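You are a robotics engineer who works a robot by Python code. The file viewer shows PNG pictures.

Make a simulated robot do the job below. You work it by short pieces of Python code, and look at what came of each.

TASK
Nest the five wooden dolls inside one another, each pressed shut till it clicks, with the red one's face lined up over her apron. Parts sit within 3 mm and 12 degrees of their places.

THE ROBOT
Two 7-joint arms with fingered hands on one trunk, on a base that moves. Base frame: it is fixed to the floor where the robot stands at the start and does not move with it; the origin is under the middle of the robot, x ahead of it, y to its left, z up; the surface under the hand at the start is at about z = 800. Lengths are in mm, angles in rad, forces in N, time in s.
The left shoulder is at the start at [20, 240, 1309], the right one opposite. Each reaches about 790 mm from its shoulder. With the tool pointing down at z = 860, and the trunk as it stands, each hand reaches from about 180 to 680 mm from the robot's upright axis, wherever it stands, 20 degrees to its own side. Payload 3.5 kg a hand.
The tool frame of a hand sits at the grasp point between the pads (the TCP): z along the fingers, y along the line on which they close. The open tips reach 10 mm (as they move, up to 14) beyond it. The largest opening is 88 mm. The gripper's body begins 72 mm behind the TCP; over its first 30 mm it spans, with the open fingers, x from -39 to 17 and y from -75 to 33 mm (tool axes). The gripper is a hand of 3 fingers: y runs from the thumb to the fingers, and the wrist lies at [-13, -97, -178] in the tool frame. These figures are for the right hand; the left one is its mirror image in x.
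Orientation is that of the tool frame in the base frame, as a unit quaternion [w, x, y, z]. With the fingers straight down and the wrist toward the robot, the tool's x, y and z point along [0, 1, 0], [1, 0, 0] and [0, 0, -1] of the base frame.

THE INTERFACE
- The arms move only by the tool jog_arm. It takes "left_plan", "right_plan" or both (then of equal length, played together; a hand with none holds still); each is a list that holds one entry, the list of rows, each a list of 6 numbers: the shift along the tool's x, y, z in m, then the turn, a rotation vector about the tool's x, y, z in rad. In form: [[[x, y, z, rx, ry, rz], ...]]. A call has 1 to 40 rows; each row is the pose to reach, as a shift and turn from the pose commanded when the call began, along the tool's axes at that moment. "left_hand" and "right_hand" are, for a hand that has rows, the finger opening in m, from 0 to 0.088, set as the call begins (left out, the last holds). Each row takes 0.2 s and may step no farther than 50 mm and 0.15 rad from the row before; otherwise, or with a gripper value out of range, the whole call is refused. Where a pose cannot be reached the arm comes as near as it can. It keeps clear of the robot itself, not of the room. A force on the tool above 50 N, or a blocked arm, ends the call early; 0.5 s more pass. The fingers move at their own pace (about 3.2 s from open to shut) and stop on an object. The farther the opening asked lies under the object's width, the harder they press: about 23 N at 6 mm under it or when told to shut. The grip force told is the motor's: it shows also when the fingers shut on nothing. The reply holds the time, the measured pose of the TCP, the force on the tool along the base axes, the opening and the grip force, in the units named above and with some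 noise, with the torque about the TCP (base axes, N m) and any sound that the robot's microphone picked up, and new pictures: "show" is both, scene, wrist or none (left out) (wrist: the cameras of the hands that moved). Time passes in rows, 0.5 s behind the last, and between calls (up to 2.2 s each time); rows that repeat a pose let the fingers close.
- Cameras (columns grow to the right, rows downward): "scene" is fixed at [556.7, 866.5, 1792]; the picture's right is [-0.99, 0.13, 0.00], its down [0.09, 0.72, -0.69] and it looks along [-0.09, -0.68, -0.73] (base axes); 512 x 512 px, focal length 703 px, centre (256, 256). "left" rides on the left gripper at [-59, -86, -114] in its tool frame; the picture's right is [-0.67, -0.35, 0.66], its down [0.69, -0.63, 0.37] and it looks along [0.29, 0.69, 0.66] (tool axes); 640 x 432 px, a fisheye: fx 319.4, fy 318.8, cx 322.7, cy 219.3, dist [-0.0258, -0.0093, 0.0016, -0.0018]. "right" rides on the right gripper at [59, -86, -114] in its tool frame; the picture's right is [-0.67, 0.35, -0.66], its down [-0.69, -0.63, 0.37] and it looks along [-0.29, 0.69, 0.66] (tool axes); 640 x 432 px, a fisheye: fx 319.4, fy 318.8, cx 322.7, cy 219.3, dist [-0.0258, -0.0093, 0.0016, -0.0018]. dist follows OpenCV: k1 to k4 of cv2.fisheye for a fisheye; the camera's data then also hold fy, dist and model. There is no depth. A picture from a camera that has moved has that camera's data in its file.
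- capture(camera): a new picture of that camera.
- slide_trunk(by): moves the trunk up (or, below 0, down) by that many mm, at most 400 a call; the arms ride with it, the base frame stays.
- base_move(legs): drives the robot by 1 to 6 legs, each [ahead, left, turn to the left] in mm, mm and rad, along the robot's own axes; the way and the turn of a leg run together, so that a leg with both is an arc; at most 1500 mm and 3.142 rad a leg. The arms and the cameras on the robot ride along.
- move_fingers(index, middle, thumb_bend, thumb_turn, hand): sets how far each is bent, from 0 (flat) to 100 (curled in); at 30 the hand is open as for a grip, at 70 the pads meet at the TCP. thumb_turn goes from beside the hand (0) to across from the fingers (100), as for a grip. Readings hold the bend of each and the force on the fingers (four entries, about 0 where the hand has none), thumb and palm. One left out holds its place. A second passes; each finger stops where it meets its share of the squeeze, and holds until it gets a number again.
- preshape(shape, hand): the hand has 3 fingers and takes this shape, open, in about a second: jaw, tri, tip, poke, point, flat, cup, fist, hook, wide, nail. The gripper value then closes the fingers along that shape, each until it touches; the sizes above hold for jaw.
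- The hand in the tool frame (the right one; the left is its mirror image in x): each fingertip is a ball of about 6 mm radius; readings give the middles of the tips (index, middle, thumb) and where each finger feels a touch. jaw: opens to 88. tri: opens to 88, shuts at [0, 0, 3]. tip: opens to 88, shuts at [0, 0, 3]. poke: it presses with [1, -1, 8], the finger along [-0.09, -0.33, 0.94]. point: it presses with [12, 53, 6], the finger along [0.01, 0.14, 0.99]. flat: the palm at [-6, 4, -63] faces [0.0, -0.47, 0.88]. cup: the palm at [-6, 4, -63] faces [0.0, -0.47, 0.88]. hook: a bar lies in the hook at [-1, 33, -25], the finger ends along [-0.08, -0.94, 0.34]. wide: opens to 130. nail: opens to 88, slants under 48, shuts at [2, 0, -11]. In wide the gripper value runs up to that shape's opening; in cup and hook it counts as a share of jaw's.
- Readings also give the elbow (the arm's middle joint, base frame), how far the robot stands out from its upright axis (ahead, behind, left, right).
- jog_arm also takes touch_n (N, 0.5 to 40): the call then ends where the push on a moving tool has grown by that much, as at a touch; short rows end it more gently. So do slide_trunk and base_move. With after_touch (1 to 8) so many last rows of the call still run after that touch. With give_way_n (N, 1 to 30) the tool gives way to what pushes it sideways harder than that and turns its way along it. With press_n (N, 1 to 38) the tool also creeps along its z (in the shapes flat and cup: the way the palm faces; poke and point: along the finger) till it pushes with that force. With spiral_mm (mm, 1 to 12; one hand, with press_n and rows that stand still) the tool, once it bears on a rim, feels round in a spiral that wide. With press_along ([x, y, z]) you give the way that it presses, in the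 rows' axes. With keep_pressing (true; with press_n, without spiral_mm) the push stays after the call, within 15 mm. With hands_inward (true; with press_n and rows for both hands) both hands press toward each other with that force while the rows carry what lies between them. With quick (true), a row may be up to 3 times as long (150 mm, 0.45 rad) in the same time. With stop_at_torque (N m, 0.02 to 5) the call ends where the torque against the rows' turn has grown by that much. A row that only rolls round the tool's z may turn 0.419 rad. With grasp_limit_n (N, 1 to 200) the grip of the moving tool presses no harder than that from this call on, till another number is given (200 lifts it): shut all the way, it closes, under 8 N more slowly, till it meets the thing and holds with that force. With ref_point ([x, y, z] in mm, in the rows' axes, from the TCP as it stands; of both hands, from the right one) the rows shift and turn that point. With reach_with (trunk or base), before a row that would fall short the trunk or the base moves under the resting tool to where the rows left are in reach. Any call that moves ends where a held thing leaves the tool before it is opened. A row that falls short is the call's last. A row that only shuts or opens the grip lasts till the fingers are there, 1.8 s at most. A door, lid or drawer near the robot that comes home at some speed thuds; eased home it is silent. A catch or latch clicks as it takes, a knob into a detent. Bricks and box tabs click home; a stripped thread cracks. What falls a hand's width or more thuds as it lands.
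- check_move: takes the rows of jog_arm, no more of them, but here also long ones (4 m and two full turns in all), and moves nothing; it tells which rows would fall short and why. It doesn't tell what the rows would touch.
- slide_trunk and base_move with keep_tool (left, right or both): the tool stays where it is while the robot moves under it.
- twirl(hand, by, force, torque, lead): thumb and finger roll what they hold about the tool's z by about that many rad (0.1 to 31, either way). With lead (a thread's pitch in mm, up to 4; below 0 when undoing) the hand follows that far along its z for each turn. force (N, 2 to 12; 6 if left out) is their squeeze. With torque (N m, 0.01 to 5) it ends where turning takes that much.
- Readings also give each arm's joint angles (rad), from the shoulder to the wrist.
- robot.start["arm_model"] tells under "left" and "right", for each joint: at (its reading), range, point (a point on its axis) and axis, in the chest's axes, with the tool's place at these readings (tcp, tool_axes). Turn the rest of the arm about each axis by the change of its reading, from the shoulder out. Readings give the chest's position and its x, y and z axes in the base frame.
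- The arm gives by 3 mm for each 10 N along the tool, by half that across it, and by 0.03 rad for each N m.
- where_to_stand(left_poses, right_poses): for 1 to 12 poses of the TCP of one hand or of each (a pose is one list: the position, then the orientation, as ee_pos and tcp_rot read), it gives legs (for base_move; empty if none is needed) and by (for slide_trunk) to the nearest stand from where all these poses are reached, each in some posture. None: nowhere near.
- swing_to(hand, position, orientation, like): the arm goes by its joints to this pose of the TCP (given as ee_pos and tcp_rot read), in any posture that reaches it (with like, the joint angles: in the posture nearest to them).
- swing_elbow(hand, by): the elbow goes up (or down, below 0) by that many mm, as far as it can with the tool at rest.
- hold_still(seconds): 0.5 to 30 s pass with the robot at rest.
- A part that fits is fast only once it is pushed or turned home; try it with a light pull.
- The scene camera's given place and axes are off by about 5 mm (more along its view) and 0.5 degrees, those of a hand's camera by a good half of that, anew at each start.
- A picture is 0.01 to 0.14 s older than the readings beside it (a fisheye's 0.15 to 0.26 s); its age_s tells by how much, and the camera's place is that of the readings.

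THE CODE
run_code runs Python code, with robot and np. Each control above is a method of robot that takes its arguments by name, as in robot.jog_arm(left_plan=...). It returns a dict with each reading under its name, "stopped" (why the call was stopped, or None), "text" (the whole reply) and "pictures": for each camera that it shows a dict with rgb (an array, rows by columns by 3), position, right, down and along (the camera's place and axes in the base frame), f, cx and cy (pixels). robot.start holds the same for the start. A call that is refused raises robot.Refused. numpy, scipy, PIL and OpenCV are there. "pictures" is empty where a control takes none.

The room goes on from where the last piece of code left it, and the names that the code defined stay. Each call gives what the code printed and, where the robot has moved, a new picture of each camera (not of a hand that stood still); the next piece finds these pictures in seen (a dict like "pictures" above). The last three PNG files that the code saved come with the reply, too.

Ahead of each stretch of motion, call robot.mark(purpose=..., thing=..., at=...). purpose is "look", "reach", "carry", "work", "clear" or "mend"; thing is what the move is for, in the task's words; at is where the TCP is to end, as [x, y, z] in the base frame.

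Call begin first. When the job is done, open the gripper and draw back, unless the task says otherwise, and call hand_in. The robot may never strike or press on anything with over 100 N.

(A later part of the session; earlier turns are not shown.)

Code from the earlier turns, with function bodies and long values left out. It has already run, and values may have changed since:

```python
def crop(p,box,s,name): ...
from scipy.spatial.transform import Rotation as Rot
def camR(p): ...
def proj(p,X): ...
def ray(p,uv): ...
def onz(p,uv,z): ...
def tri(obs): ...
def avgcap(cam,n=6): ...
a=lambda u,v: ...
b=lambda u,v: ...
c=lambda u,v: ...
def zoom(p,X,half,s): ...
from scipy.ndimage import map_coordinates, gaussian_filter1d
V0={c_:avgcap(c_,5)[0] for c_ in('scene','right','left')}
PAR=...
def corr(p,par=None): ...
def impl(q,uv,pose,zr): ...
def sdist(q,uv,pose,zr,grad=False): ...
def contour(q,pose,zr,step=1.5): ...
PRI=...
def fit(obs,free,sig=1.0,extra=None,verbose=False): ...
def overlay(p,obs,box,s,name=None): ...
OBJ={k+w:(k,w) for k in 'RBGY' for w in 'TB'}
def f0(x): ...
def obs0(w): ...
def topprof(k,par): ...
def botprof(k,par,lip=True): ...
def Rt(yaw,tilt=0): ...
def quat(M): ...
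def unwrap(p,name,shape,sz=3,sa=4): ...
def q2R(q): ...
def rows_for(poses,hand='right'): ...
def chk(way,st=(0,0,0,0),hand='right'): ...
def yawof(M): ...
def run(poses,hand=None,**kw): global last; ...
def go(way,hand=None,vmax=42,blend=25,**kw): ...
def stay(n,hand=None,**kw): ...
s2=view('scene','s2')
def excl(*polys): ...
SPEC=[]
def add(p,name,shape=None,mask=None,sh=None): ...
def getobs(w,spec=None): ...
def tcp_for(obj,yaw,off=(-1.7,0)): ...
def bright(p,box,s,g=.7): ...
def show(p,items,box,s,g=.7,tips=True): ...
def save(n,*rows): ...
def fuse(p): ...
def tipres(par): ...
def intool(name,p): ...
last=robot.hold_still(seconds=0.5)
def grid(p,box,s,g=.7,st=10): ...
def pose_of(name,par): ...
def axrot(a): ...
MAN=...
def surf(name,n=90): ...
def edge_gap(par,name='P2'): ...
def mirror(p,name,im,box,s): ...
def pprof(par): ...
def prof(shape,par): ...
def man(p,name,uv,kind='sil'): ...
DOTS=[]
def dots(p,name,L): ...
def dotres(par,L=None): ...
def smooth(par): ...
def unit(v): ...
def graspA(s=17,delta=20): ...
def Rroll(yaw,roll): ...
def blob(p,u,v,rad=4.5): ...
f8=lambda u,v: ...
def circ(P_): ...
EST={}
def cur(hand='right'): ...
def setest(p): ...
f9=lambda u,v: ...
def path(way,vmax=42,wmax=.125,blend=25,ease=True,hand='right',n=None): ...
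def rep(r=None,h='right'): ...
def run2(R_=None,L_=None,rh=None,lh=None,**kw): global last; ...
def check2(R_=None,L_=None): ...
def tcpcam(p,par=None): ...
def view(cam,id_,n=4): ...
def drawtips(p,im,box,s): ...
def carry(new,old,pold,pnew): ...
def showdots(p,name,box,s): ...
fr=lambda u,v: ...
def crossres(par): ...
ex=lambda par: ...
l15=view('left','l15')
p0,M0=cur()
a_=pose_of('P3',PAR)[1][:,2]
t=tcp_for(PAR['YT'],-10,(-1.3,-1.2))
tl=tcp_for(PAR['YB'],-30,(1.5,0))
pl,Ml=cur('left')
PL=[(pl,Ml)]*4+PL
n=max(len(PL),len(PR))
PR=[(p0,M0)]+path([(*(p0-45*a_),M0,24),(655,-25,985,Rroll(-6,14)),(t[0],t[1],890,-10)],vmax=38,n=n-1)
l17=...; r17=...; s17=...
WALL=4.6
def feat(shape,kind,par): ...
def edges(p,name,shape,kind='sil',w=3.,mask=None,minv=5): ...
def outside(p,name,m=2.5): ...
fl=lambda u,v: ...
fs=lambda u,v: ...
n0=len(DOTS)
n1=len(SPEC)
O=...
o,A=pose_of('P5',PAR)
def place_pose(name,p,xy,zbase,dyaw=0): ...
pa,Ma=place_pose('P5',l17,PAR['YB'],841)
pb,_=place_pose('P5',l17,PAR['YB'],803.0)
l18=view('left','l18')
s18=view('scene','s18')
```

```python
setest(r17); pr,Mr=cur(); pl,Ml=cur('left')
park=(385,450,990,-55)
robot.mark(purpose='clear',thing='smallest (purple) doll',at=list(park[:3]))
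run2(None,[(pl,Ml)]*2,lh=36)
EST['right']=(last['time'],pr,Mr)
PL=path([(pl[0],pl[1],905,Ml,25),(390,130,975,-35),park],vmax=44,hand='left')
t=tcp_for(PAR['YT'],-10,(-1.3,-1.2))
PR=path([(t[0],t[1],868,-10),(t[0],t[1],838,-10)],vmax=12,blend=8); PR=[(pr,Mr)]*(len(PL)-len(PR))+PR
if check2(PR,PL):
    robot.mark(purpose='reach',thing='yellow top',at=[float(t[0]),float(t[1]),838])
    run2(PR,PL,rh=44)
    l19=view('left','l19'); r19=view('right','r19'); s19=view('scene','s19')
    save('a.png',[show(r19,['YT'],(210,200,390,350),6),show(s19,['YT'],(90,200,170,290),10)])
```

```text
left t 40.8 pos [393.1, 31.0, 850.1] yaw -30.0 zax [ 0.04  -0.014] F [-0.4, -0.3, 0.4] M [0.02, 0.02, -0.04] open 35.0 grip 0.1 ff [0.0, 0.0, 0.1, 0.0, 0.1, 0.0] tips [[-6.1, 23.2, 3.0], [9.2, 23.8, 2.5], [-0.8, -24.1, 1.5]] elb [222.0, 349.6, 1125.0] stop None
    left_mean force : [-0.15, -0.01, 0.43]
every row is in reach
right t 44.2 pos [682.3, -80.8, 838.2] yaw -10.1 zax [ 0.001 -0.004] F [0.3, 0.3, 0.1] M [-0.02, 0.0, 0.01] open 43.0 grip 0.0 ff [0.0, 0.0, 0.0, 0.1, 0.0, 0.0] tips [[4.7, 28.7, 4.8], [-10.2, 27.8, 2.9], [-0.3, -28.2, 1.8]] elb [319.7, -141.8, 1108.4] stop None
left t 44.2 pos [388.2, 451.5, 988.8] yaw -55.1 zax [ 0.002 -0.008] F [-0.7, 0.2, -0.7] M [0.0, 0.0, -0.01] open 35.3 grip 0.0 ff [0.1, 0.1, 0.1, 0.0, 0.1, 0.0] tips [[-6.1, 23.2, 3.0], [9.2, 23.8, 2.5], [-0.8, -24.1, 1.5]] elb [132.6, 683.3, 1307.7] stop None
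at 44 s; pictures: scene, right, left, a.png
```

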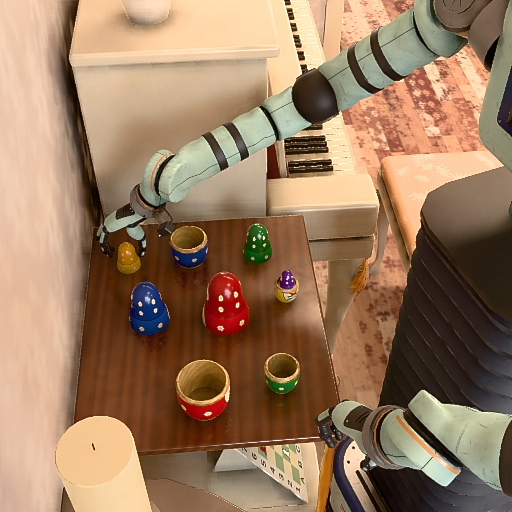

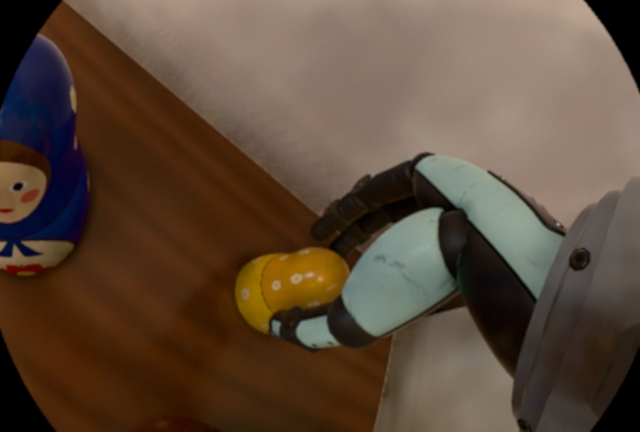

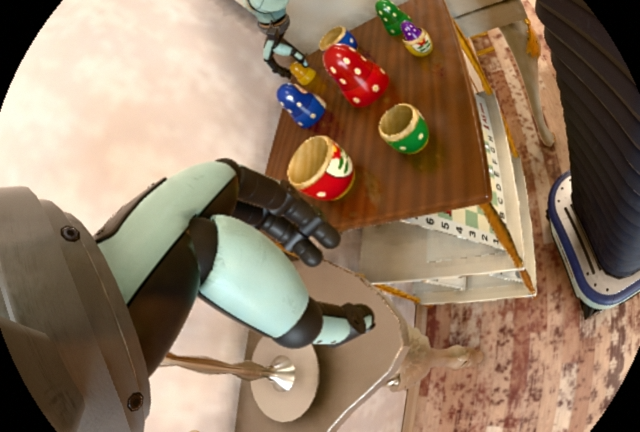

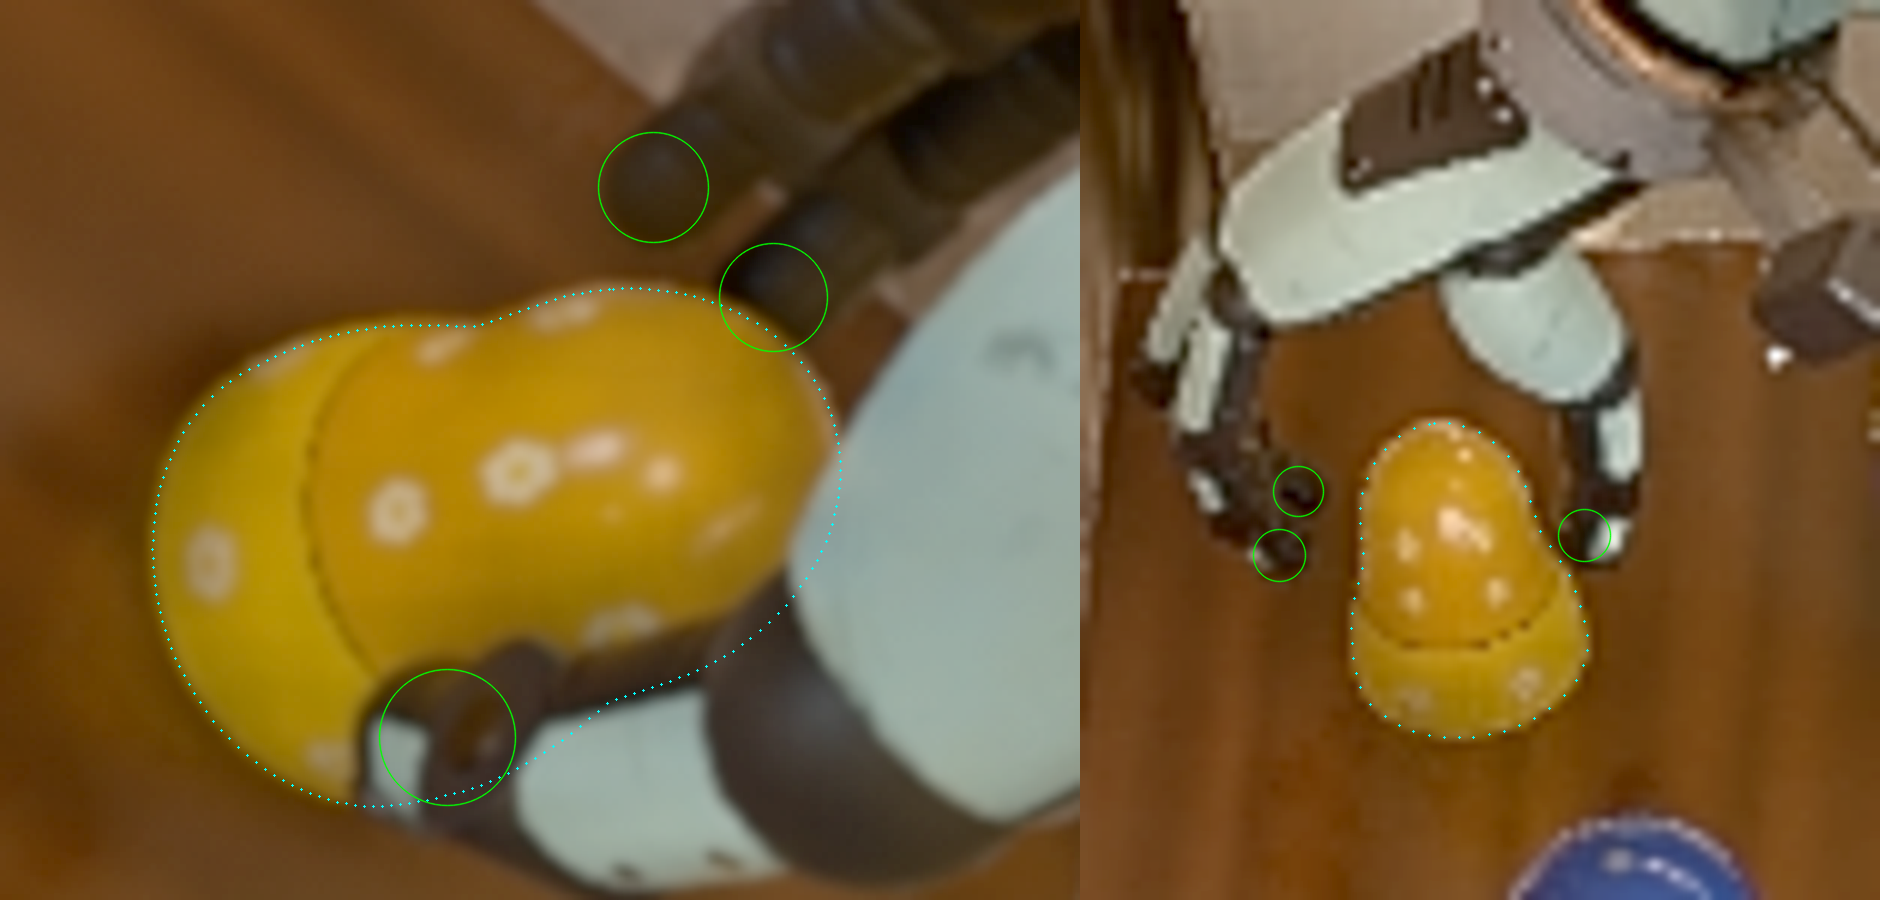

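```python
def thumbmask(p):
    t,M=tcpcam(p,PAR); u,v=proj(corr(p),t+M@p['tips'][2])[0]
    return excl([(u-20,v-8),(u-10,v-17),(u+15,v-22 if v<335 else v-36),(325,v-20 if v<335 else 303),(337,286),(346,260),(400,215),(640,150),(640,432),(u-20,v+30)])
def both(*ms): return lambda e: np.all([m(e) for m in ms],0)
n1=len(SPEC); add(r19,'YT',mask=thumbmask(r19)); add(r19,'BT')
for n in('RB','GB','RT','BT'): add(l19,n)
for w in (4,2.5,1.5): O=getobs(w,SPEC[n1:]); fit(O,['v_r19','v_l19'],verbose=w==1.5)
print(intool('YT',r19)); z,r=topprof('Y',PAR); print(np.c_[z,r][::4].round(1).tolist())
overlay(r19,O,(0,20,400,350),4,'a.png');overlay(l19,O,(260,0,460,210),6,'b.png');
```

```text
median res 0.266 n 720
v_r19 [-0.6   0.22  0.41 -0.49 -0.75 -0.6 ] +- [0.16 0.18 0.18 0.98 1.01 0.71]
v_l19 [-0.32  0.82  0.93 -0.65 -0.37  0.19] +- [0.44 0.43 0.5  0.93 0.97 0.81]
(array([-2.72997855, -1.57168979, 38.35499735]), array([-0.00703638,  0.00329805, -0.99996981]))
[[0.0, 22.0], [4.5, 21.9], [9.1, 21.5], [13.6, 20.6], [18.2, 19.3], [22.7, 17.8], [27.3, 16.8], [31.8, 16.3], [36.4, 16.0], [40.9, 15.4], [45.5, 14.0], [49.6, 11.9], [53.0, 9.1], [55.4, 5.7], [56.7, 2.0]]
at 44 s; pictures: a.png, b.png
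```

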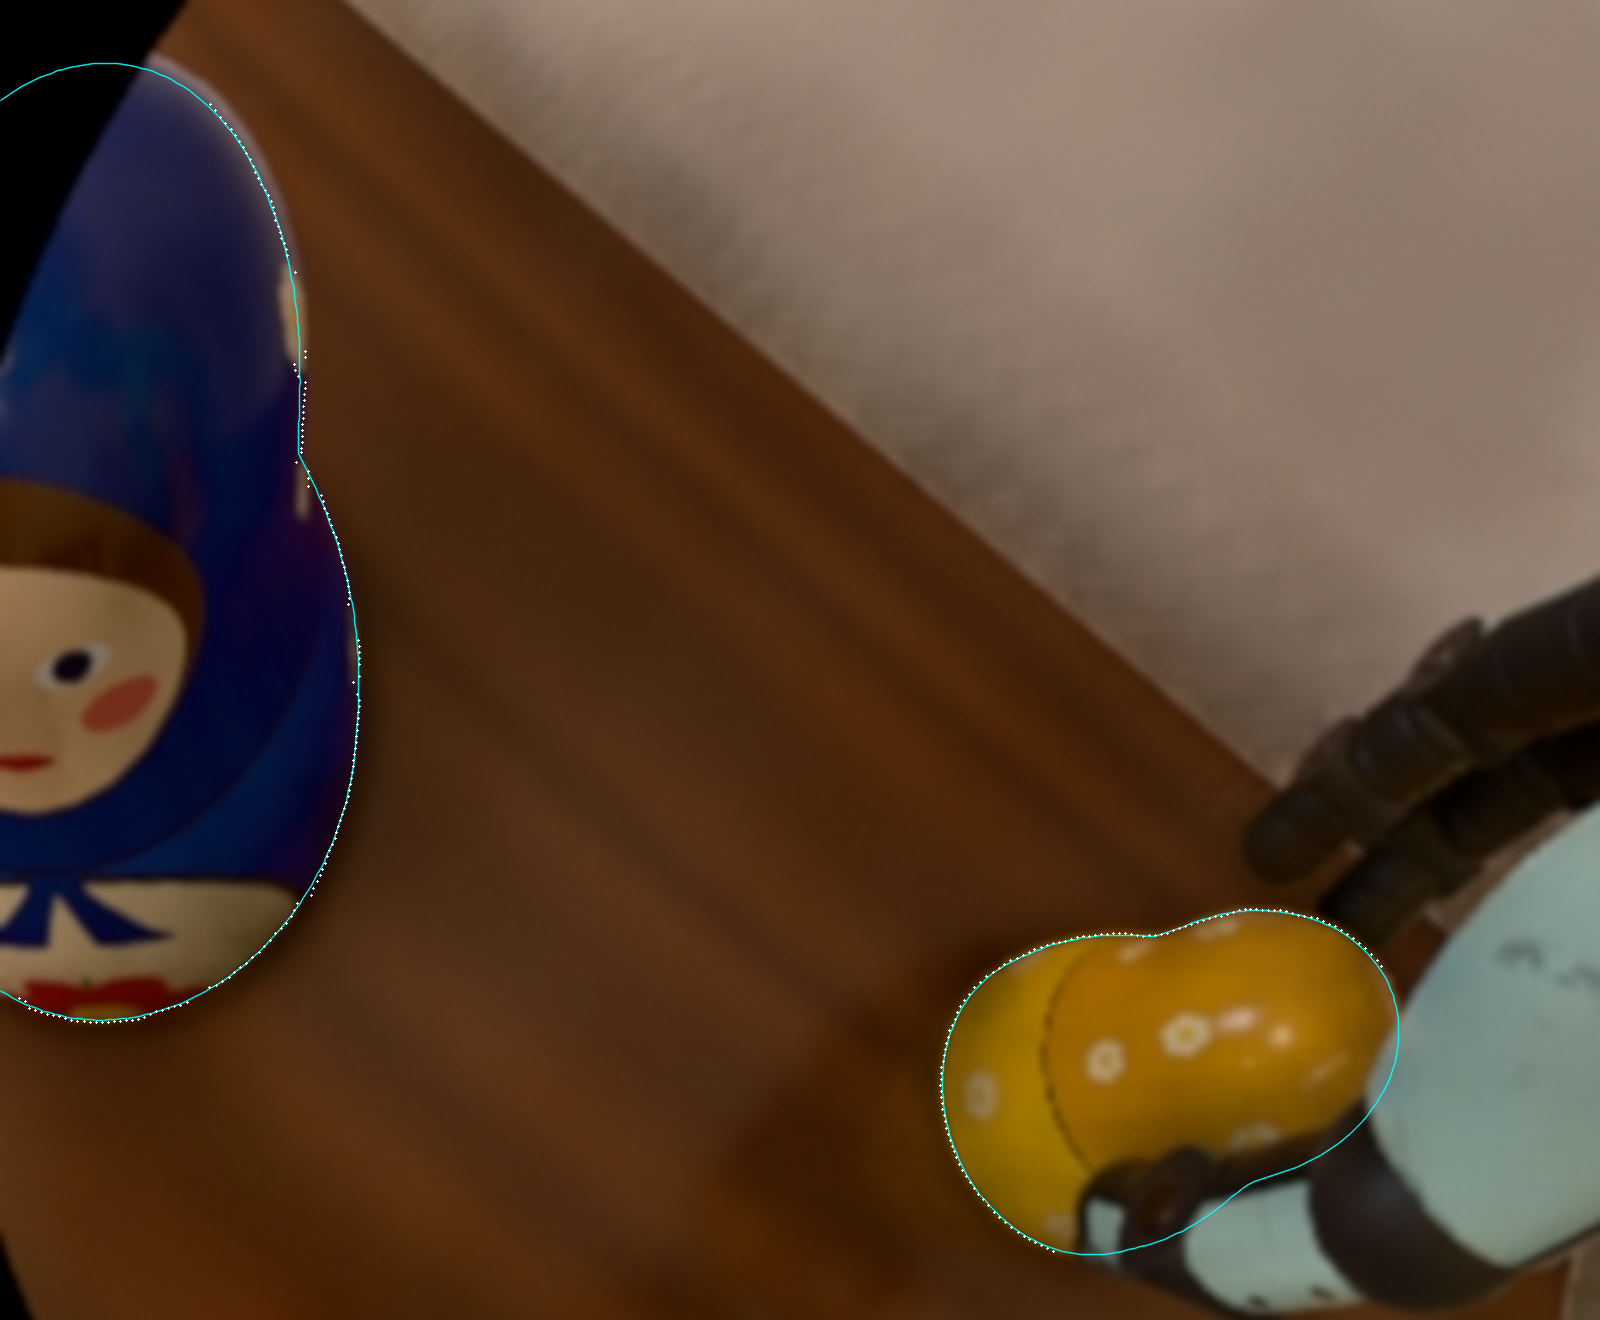

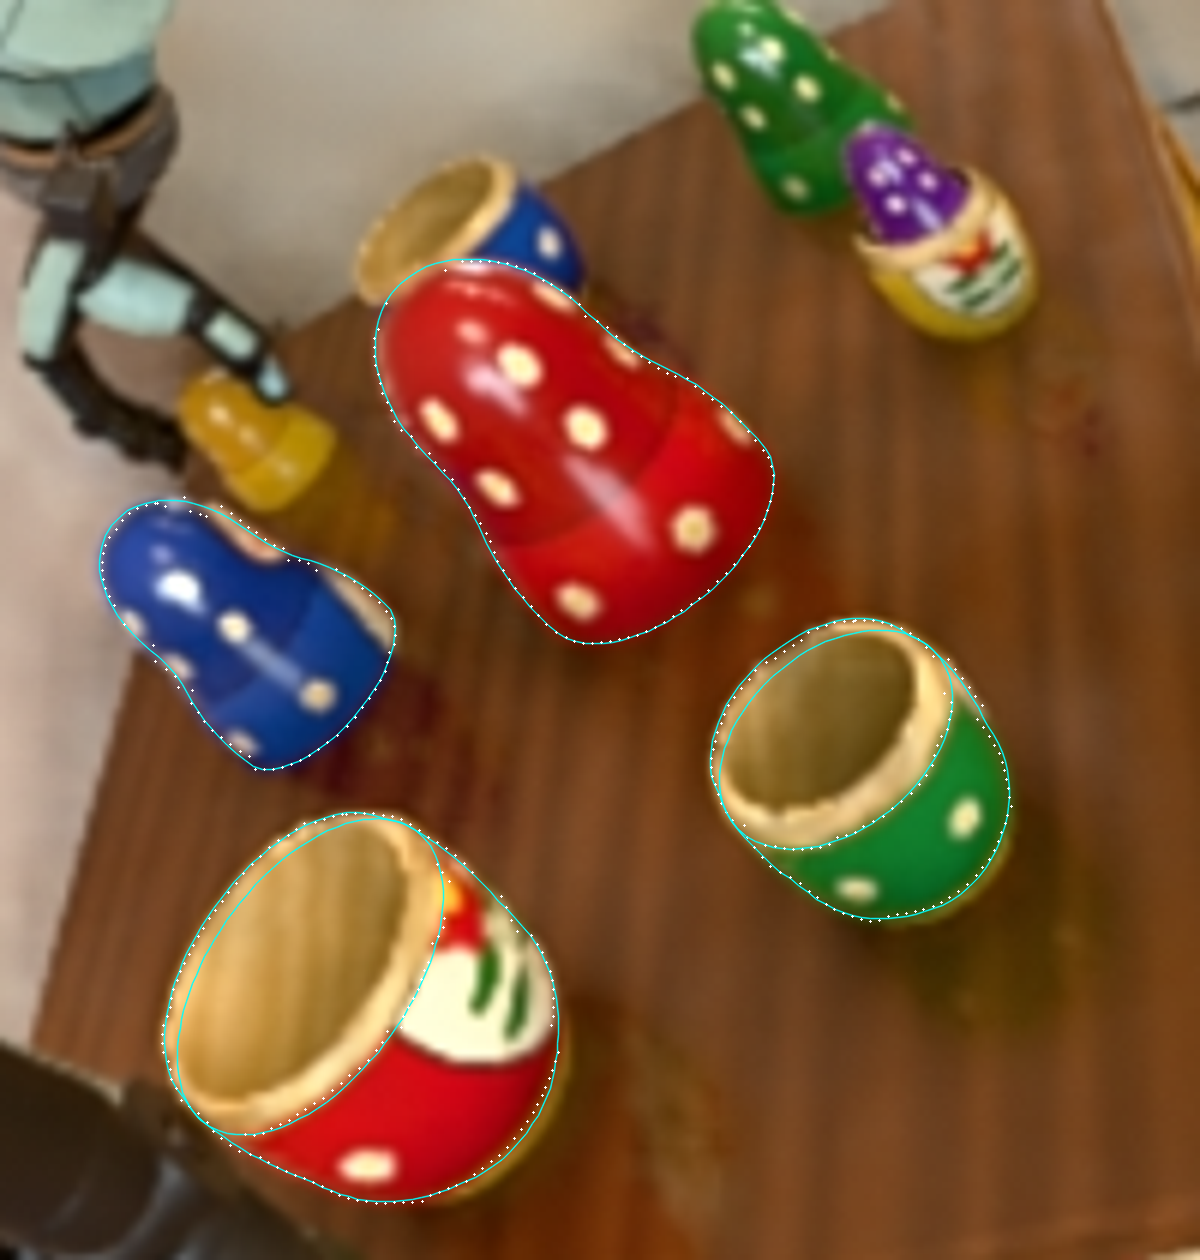

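```python
p0,M0=cur(); p1=p0+M0@[-1.7,-.2,1.5]
run2([(p1,M0)]*5,rh=22.5,grasp_limit_n=8)
r20=view('right','r20')
save('a.png',[show(r19,[],(220,210,370,350),6),show(r20,[],(220,210,370,350),6)])
```

```text
right t 45.6 pos [682.1, -82.8, 837.6] yaw -10.1 zax [ 0.002 -0.006] F [0.0, 0.7, 0.7] M [-0.02, 0.0, -0.02] open 26.1 grip 7.1 ff [4.7, 1.8, 0.0, 0.0, 6.4, 0.1] tips [[5.1, 19.2, 2.8], [-10.2, 18.9, 1.7], [-0.7, -18.9, 2.1]] elb [318.0, -144.6, 1106.2] stop None
    right_mean force : [-0.09, -0.14, 0.04]
    right_touch : [[2.7, 15.4, 2.9], [-7.1, 15.5, 3.6], [0.2, -14.8, 3.4]]
at 46 s; pictures: scene, right, a.png
```

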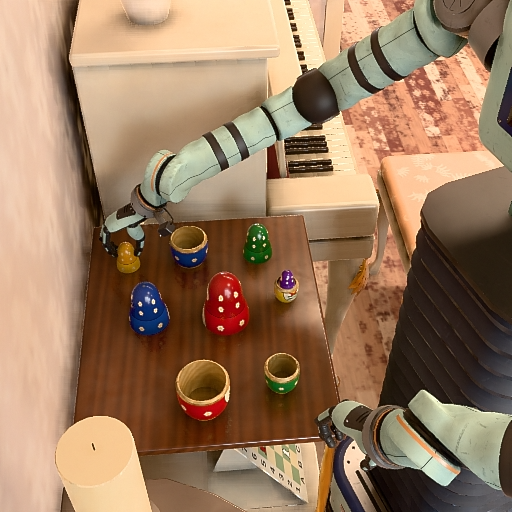

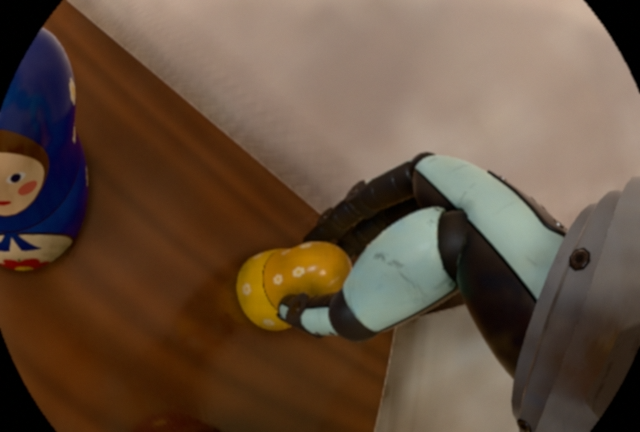

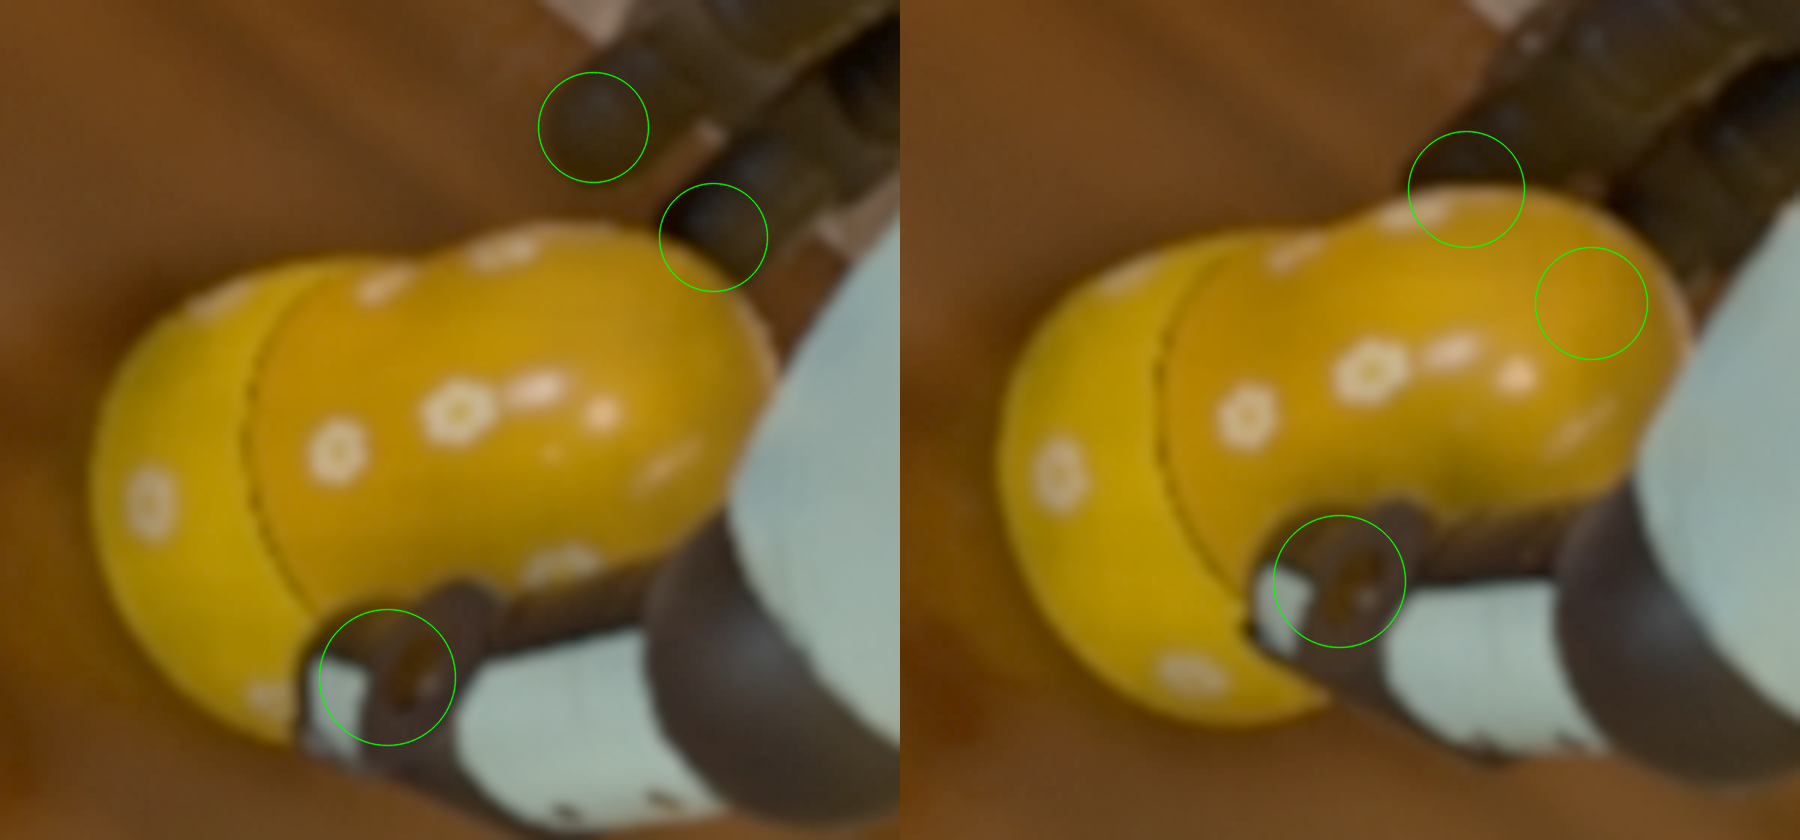

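```python
PAR['YT1']=PAR['YT']+[1,0]; n1=len(SPEC); add(r20,'YT1',('Y','T'),mask=thumbmask(r20)); add(r20,'BT')
for w in (4,2.5,1.5): O=getobs(w,SPEC[n1:]); fit(O,['v_r20','YT1'])
off=intool('YT1',r20)[0]; print(off); setest(r20)
t=tcp_for(PAR['YB'],15,off); p0=cur()[0]
PR=path([(p0[0]-6,p0[1]+2,925,-9,26),(480,-18,940,8),(t[0],t[1],914,15,30)],vmax=38)
if check2(PR):
    robot.mark(purpose='carry',thing='yellow top onto the yellow bottom',at=[float(t[0]),float(t[1]),870])
    run2(PR)
    r21=view('right','r21'); l21=view('left','l21'); s21=view('scene','s21'); carry('YT2','YT1',r20,r21)
    PAR['P7']=np.r_[PAR['YB'],804.5]; OBJ['P7']=('P','D')
    save('a.png',show(r21,['YT2','YB','P7'],(150,220,370,380),6),[show(s21,['YT2','YB','P7'],(250,225,330,315),9),show(l21,['YT2','YB','P7'],(365,0,455,90),9,1)])
```

```text
[-1.15028373 -0.57045891 35.29905766]
every row is in reach
right t 49.4 pos [393.6, 31.3, 914.1] yaw 15.3 zax [0.004 0.002] F [0.1, -0.3, -0.4] M [0.0, -0.02, -0.01] open 25.9 grip 5.9 ff [3.5, 1.8, 0.0, 0.0, 5.2, 0.0] tips [[5.6, 19.3, 2.3], [-9.2, 18.5, 3.7], [0.2, -19.6, 2.7]] elb [135.5, -237.7, 1071.9] stop None
    right_touch : [[3.4, 14.8, 3.2], [-6.6, 14.9, 3.2], [-0.9, -14.8, 2.6]]
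at 49 s; pictures: scene, right, a.png
```

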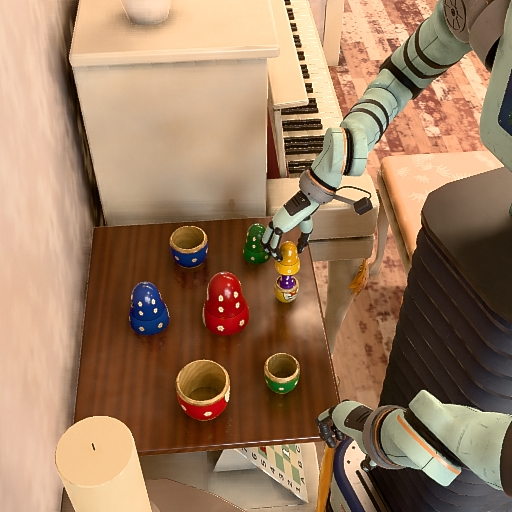

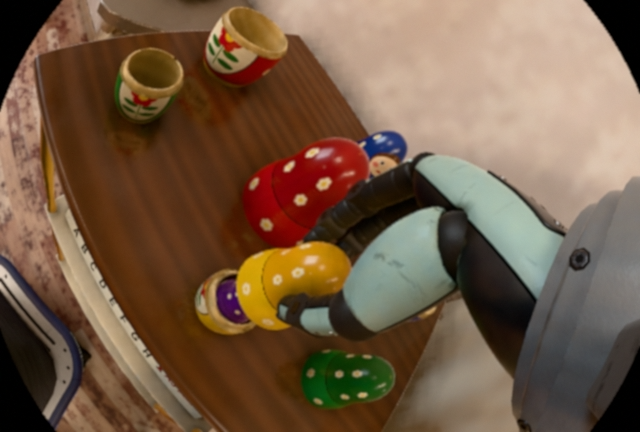

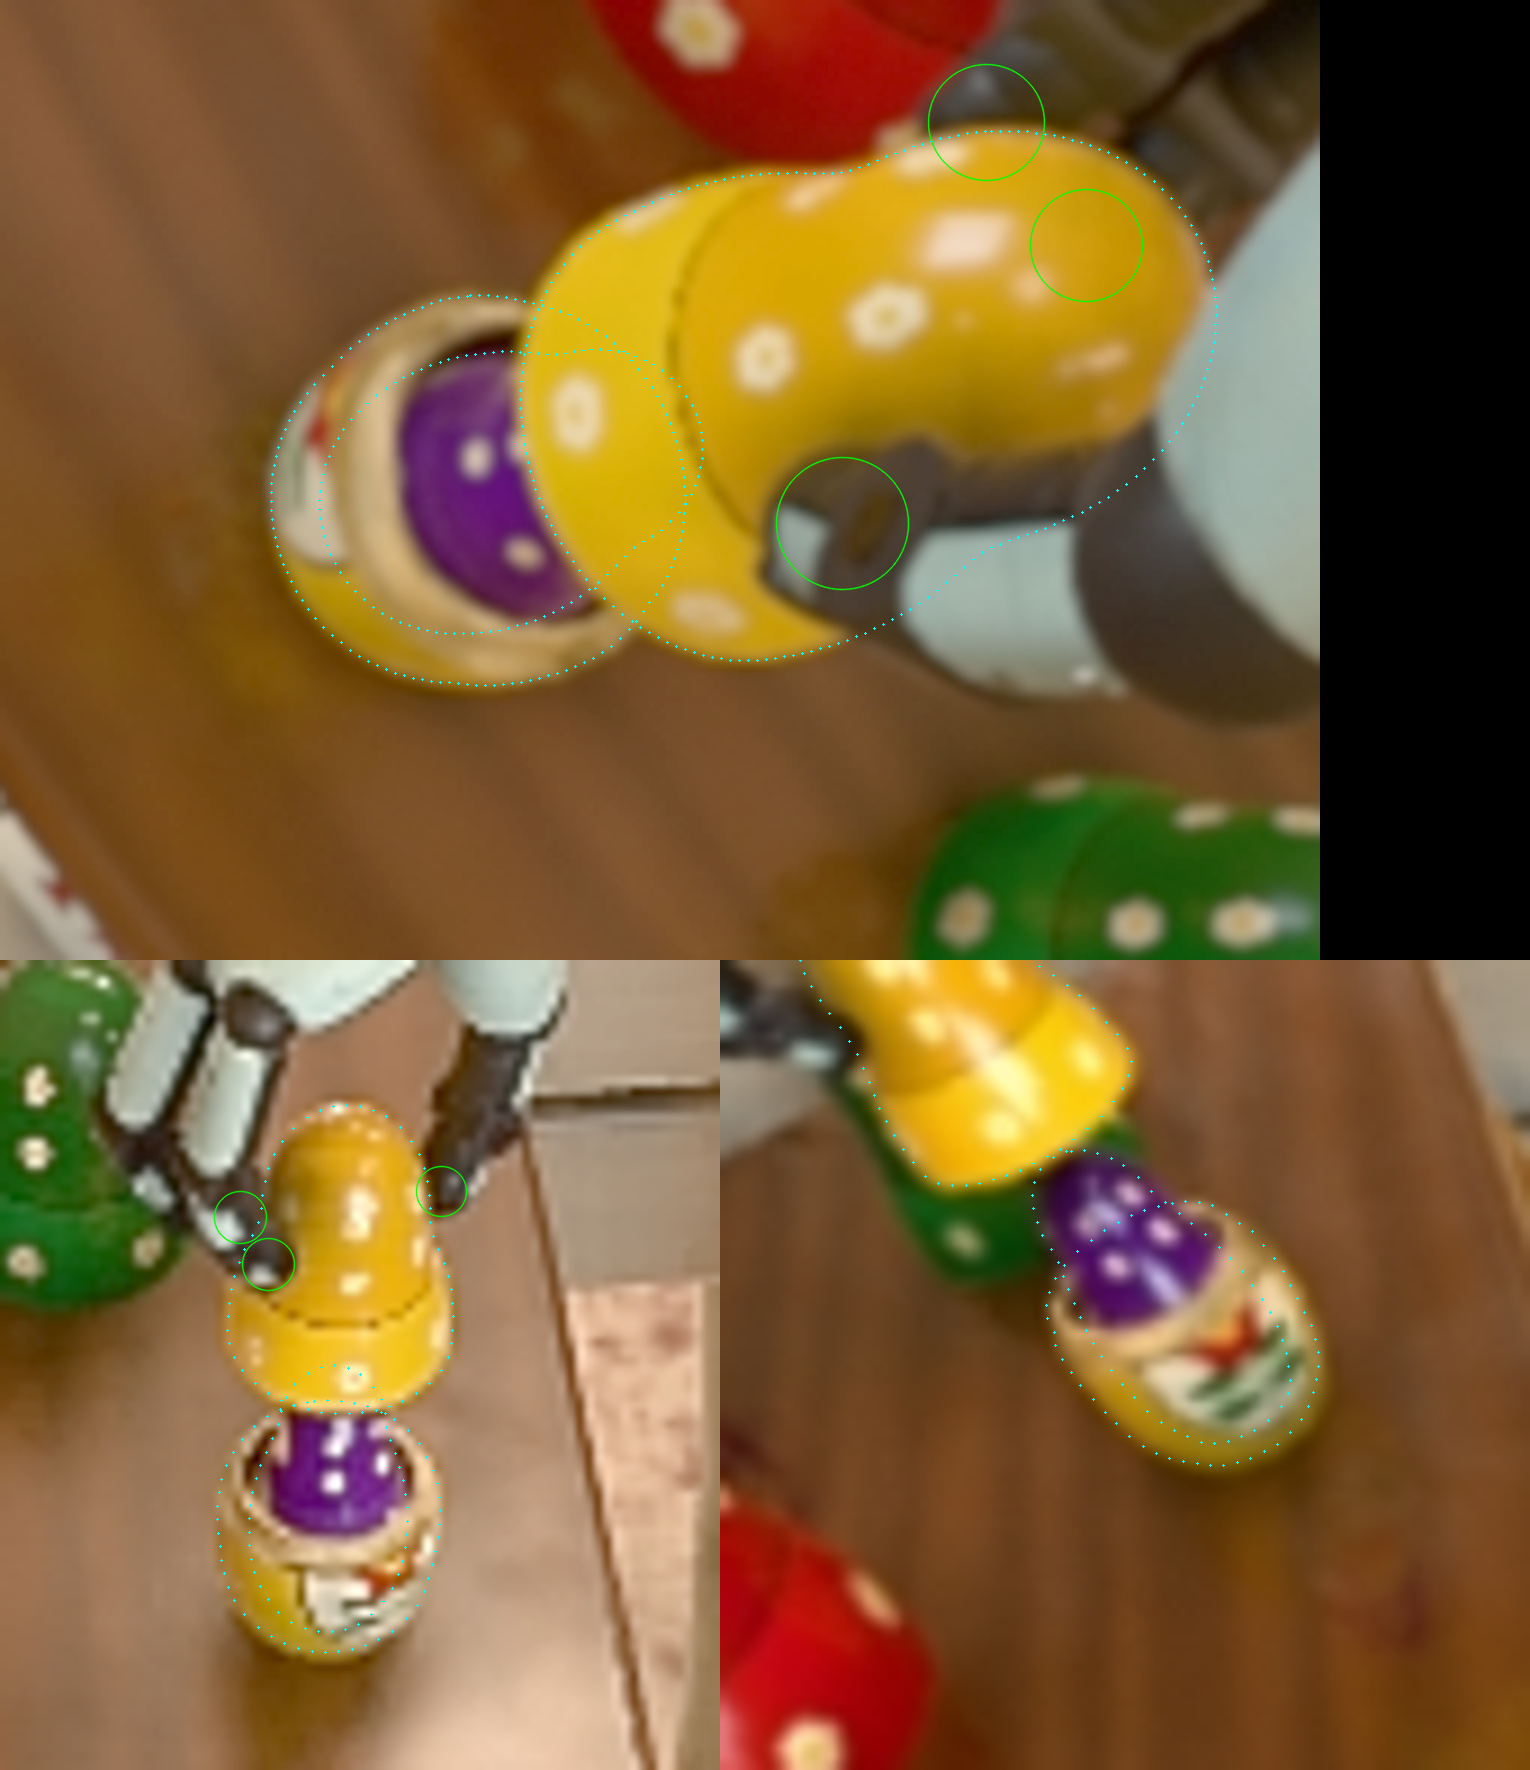

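```python
def addB(p,name,k,mask=None,li=True):
    OBJ[name]=(k,'B')
    for kind in('sil','sh')+(('li',) if li else ()): SPEC.append((p,name,(k,'B'),kind,mask))
def tiltprior(name,s=3.): PRI[name]=(PAR[name].copy(),np.array([9,9,9,s,s]))
n1=len(SPEC); PAR['YB1']=PAR['YB'].copy(); tiltprior('YT2')
add(r21,'YT2',mask=thumbmask(r21)); add(s21,'YT2'); add(l21,'YT2')
for p in (r21,s21,l21): addB(p,'YB1','Y',outside(p,'YT2'))
for n in('GB','RB','GT'): add(r21,n)
for n in('GB','RB','RT','BT'): add(l21,n)
for w in (3,2,1.5): O=getobs(w,SPEC[n1:]); fit(O,['v_r21','v_l21','YT2','YB1'],verbose=w==1.5)
o,A=pose_of('YT2',PAR); print(o,A[:,2],intool('YT2',r21)); setest(r21)
pa,Ma=place_pose('YT2',r21,PAR['YB1'],843.5)
if np.hypot(*A[:2,2])<.05 and np.linalg.norm(o[:2]-PAR['YB1'])<4:
    run2(path([(pa[0],pa[1],pa[2]+20,Ma),(*pa,Ma)],vmax=12,blend=4))
    r22=view('right','r22'); l22=view('left','l22'); s22=view('scene','s22'); carry('YT3','YT2',r21,r22)
    n2=len(SPEC); tiltprior('YT3',1.)
    add(r22,'YT3',mask=thumbmask(r22)); add(s22,'YT3'); add(l22,'YT3')
    for p in (r22,s22,l22): addB(p,'YB1','Y',outside(p,'YT3'),li=False)
    for n in('GB','GT'): add(r22,n,mask=thumbmask(r22))
    for n in('GB','RB','RT','BT'): add(l22,n)
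    for w in (3,2,1.5): O=getobs(w,SPEC[n2:]); fit(O,['v_r22','v_l22','YT3','YB1'],verbose=w==1.5)
    print(pose_of('YT3',PAR)[1][:,2],intool('YT3',r22))
    save('a.png',show(r22,['YT3','YB1'],(170,220,370,360),7),[show(s22,['YT3','YB1'],(250,235,330,315),9),show(l22,['YT3','YB1'],(365,0,455,80),9,1)])
```

```text
median res 0.289 n 1427
v_r21 [-0.16  0.58  0.52  0.97  0.67 -0.63] +- [0.2  0.31 0.19 0.82 0.93 0.63]
v_l21 [ 0.15  0.67  0.58 -0.29  0.03  0.54] +- [0.43 0.39 0.47 0.86 0.9  0.78]
YT2 [3.9392e+02 3.0990e+01 8.7849e+02 9.5000e-01 8.0000e-02] +- [0.2  0.2  0.31 0.79 0.64]
YB1 [394.82  32.72] +- [0.13 0.16]
[393.91691746  30.99497971 878.48668661] [ 0.00450026 -0.01317322  0.9999031 ] (array([-0.87528193, -0.23534383, 35.96766985]), array([-0.01273954,  0.00405867, -0.99991061]))
right t 50.9 pos [395.3, 33.6, 878.7] yaw 15.1 zax [ 0.007 -0.01 ] F [-0.9, -0.6, -0.3] M [-0.01, 0.01, 0.04] open 25.9 grip 6.1 ff [3.5, 1.7, 0.1, 0.1, 5.2, 0.1] tips [[5.6, 19.3, 2.3], [-9.2, 18.5, 3.7], [0.2, -19.6, 2.7]] elb [129.6, -233.0, 1065.7] stop None
    right_touch : [[3.9, 15.6, 3.1], [-7.4, 15.2, 3.4], [0.3, -15.7, 3.1]]
median res 0.225 n 1163
v_r22 [-0.79 -0.27  1.07  0.96 -0.07 -0.44] +- [0.2  0.31 0.18 0.87 1.1  0.68]
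v_l22 [ 0.31  0.48  0.38 -0.34 -0.02  0.98] +- [0.43 0.39 0.47 0.87 0.92 0.78]
YT3 [ 3.9588e+02  3.1650e+01  8.4367e+02 -2.6000e-01 -3.1000e-01] +- [0.19 0.2  0.28 0.62 0.52]
YB1 [394.83  32.91] +- [0.13 0.17]
[-0.00435301 -0.00120657  0.9999898 ] (array([-1.21170546,  0.10142883, 35.97351243]), array([-9.85408118e-03,  8.24964439e-04, -9.99951107e-01]))
at 51 s; pictures: scene, right, a.png
```

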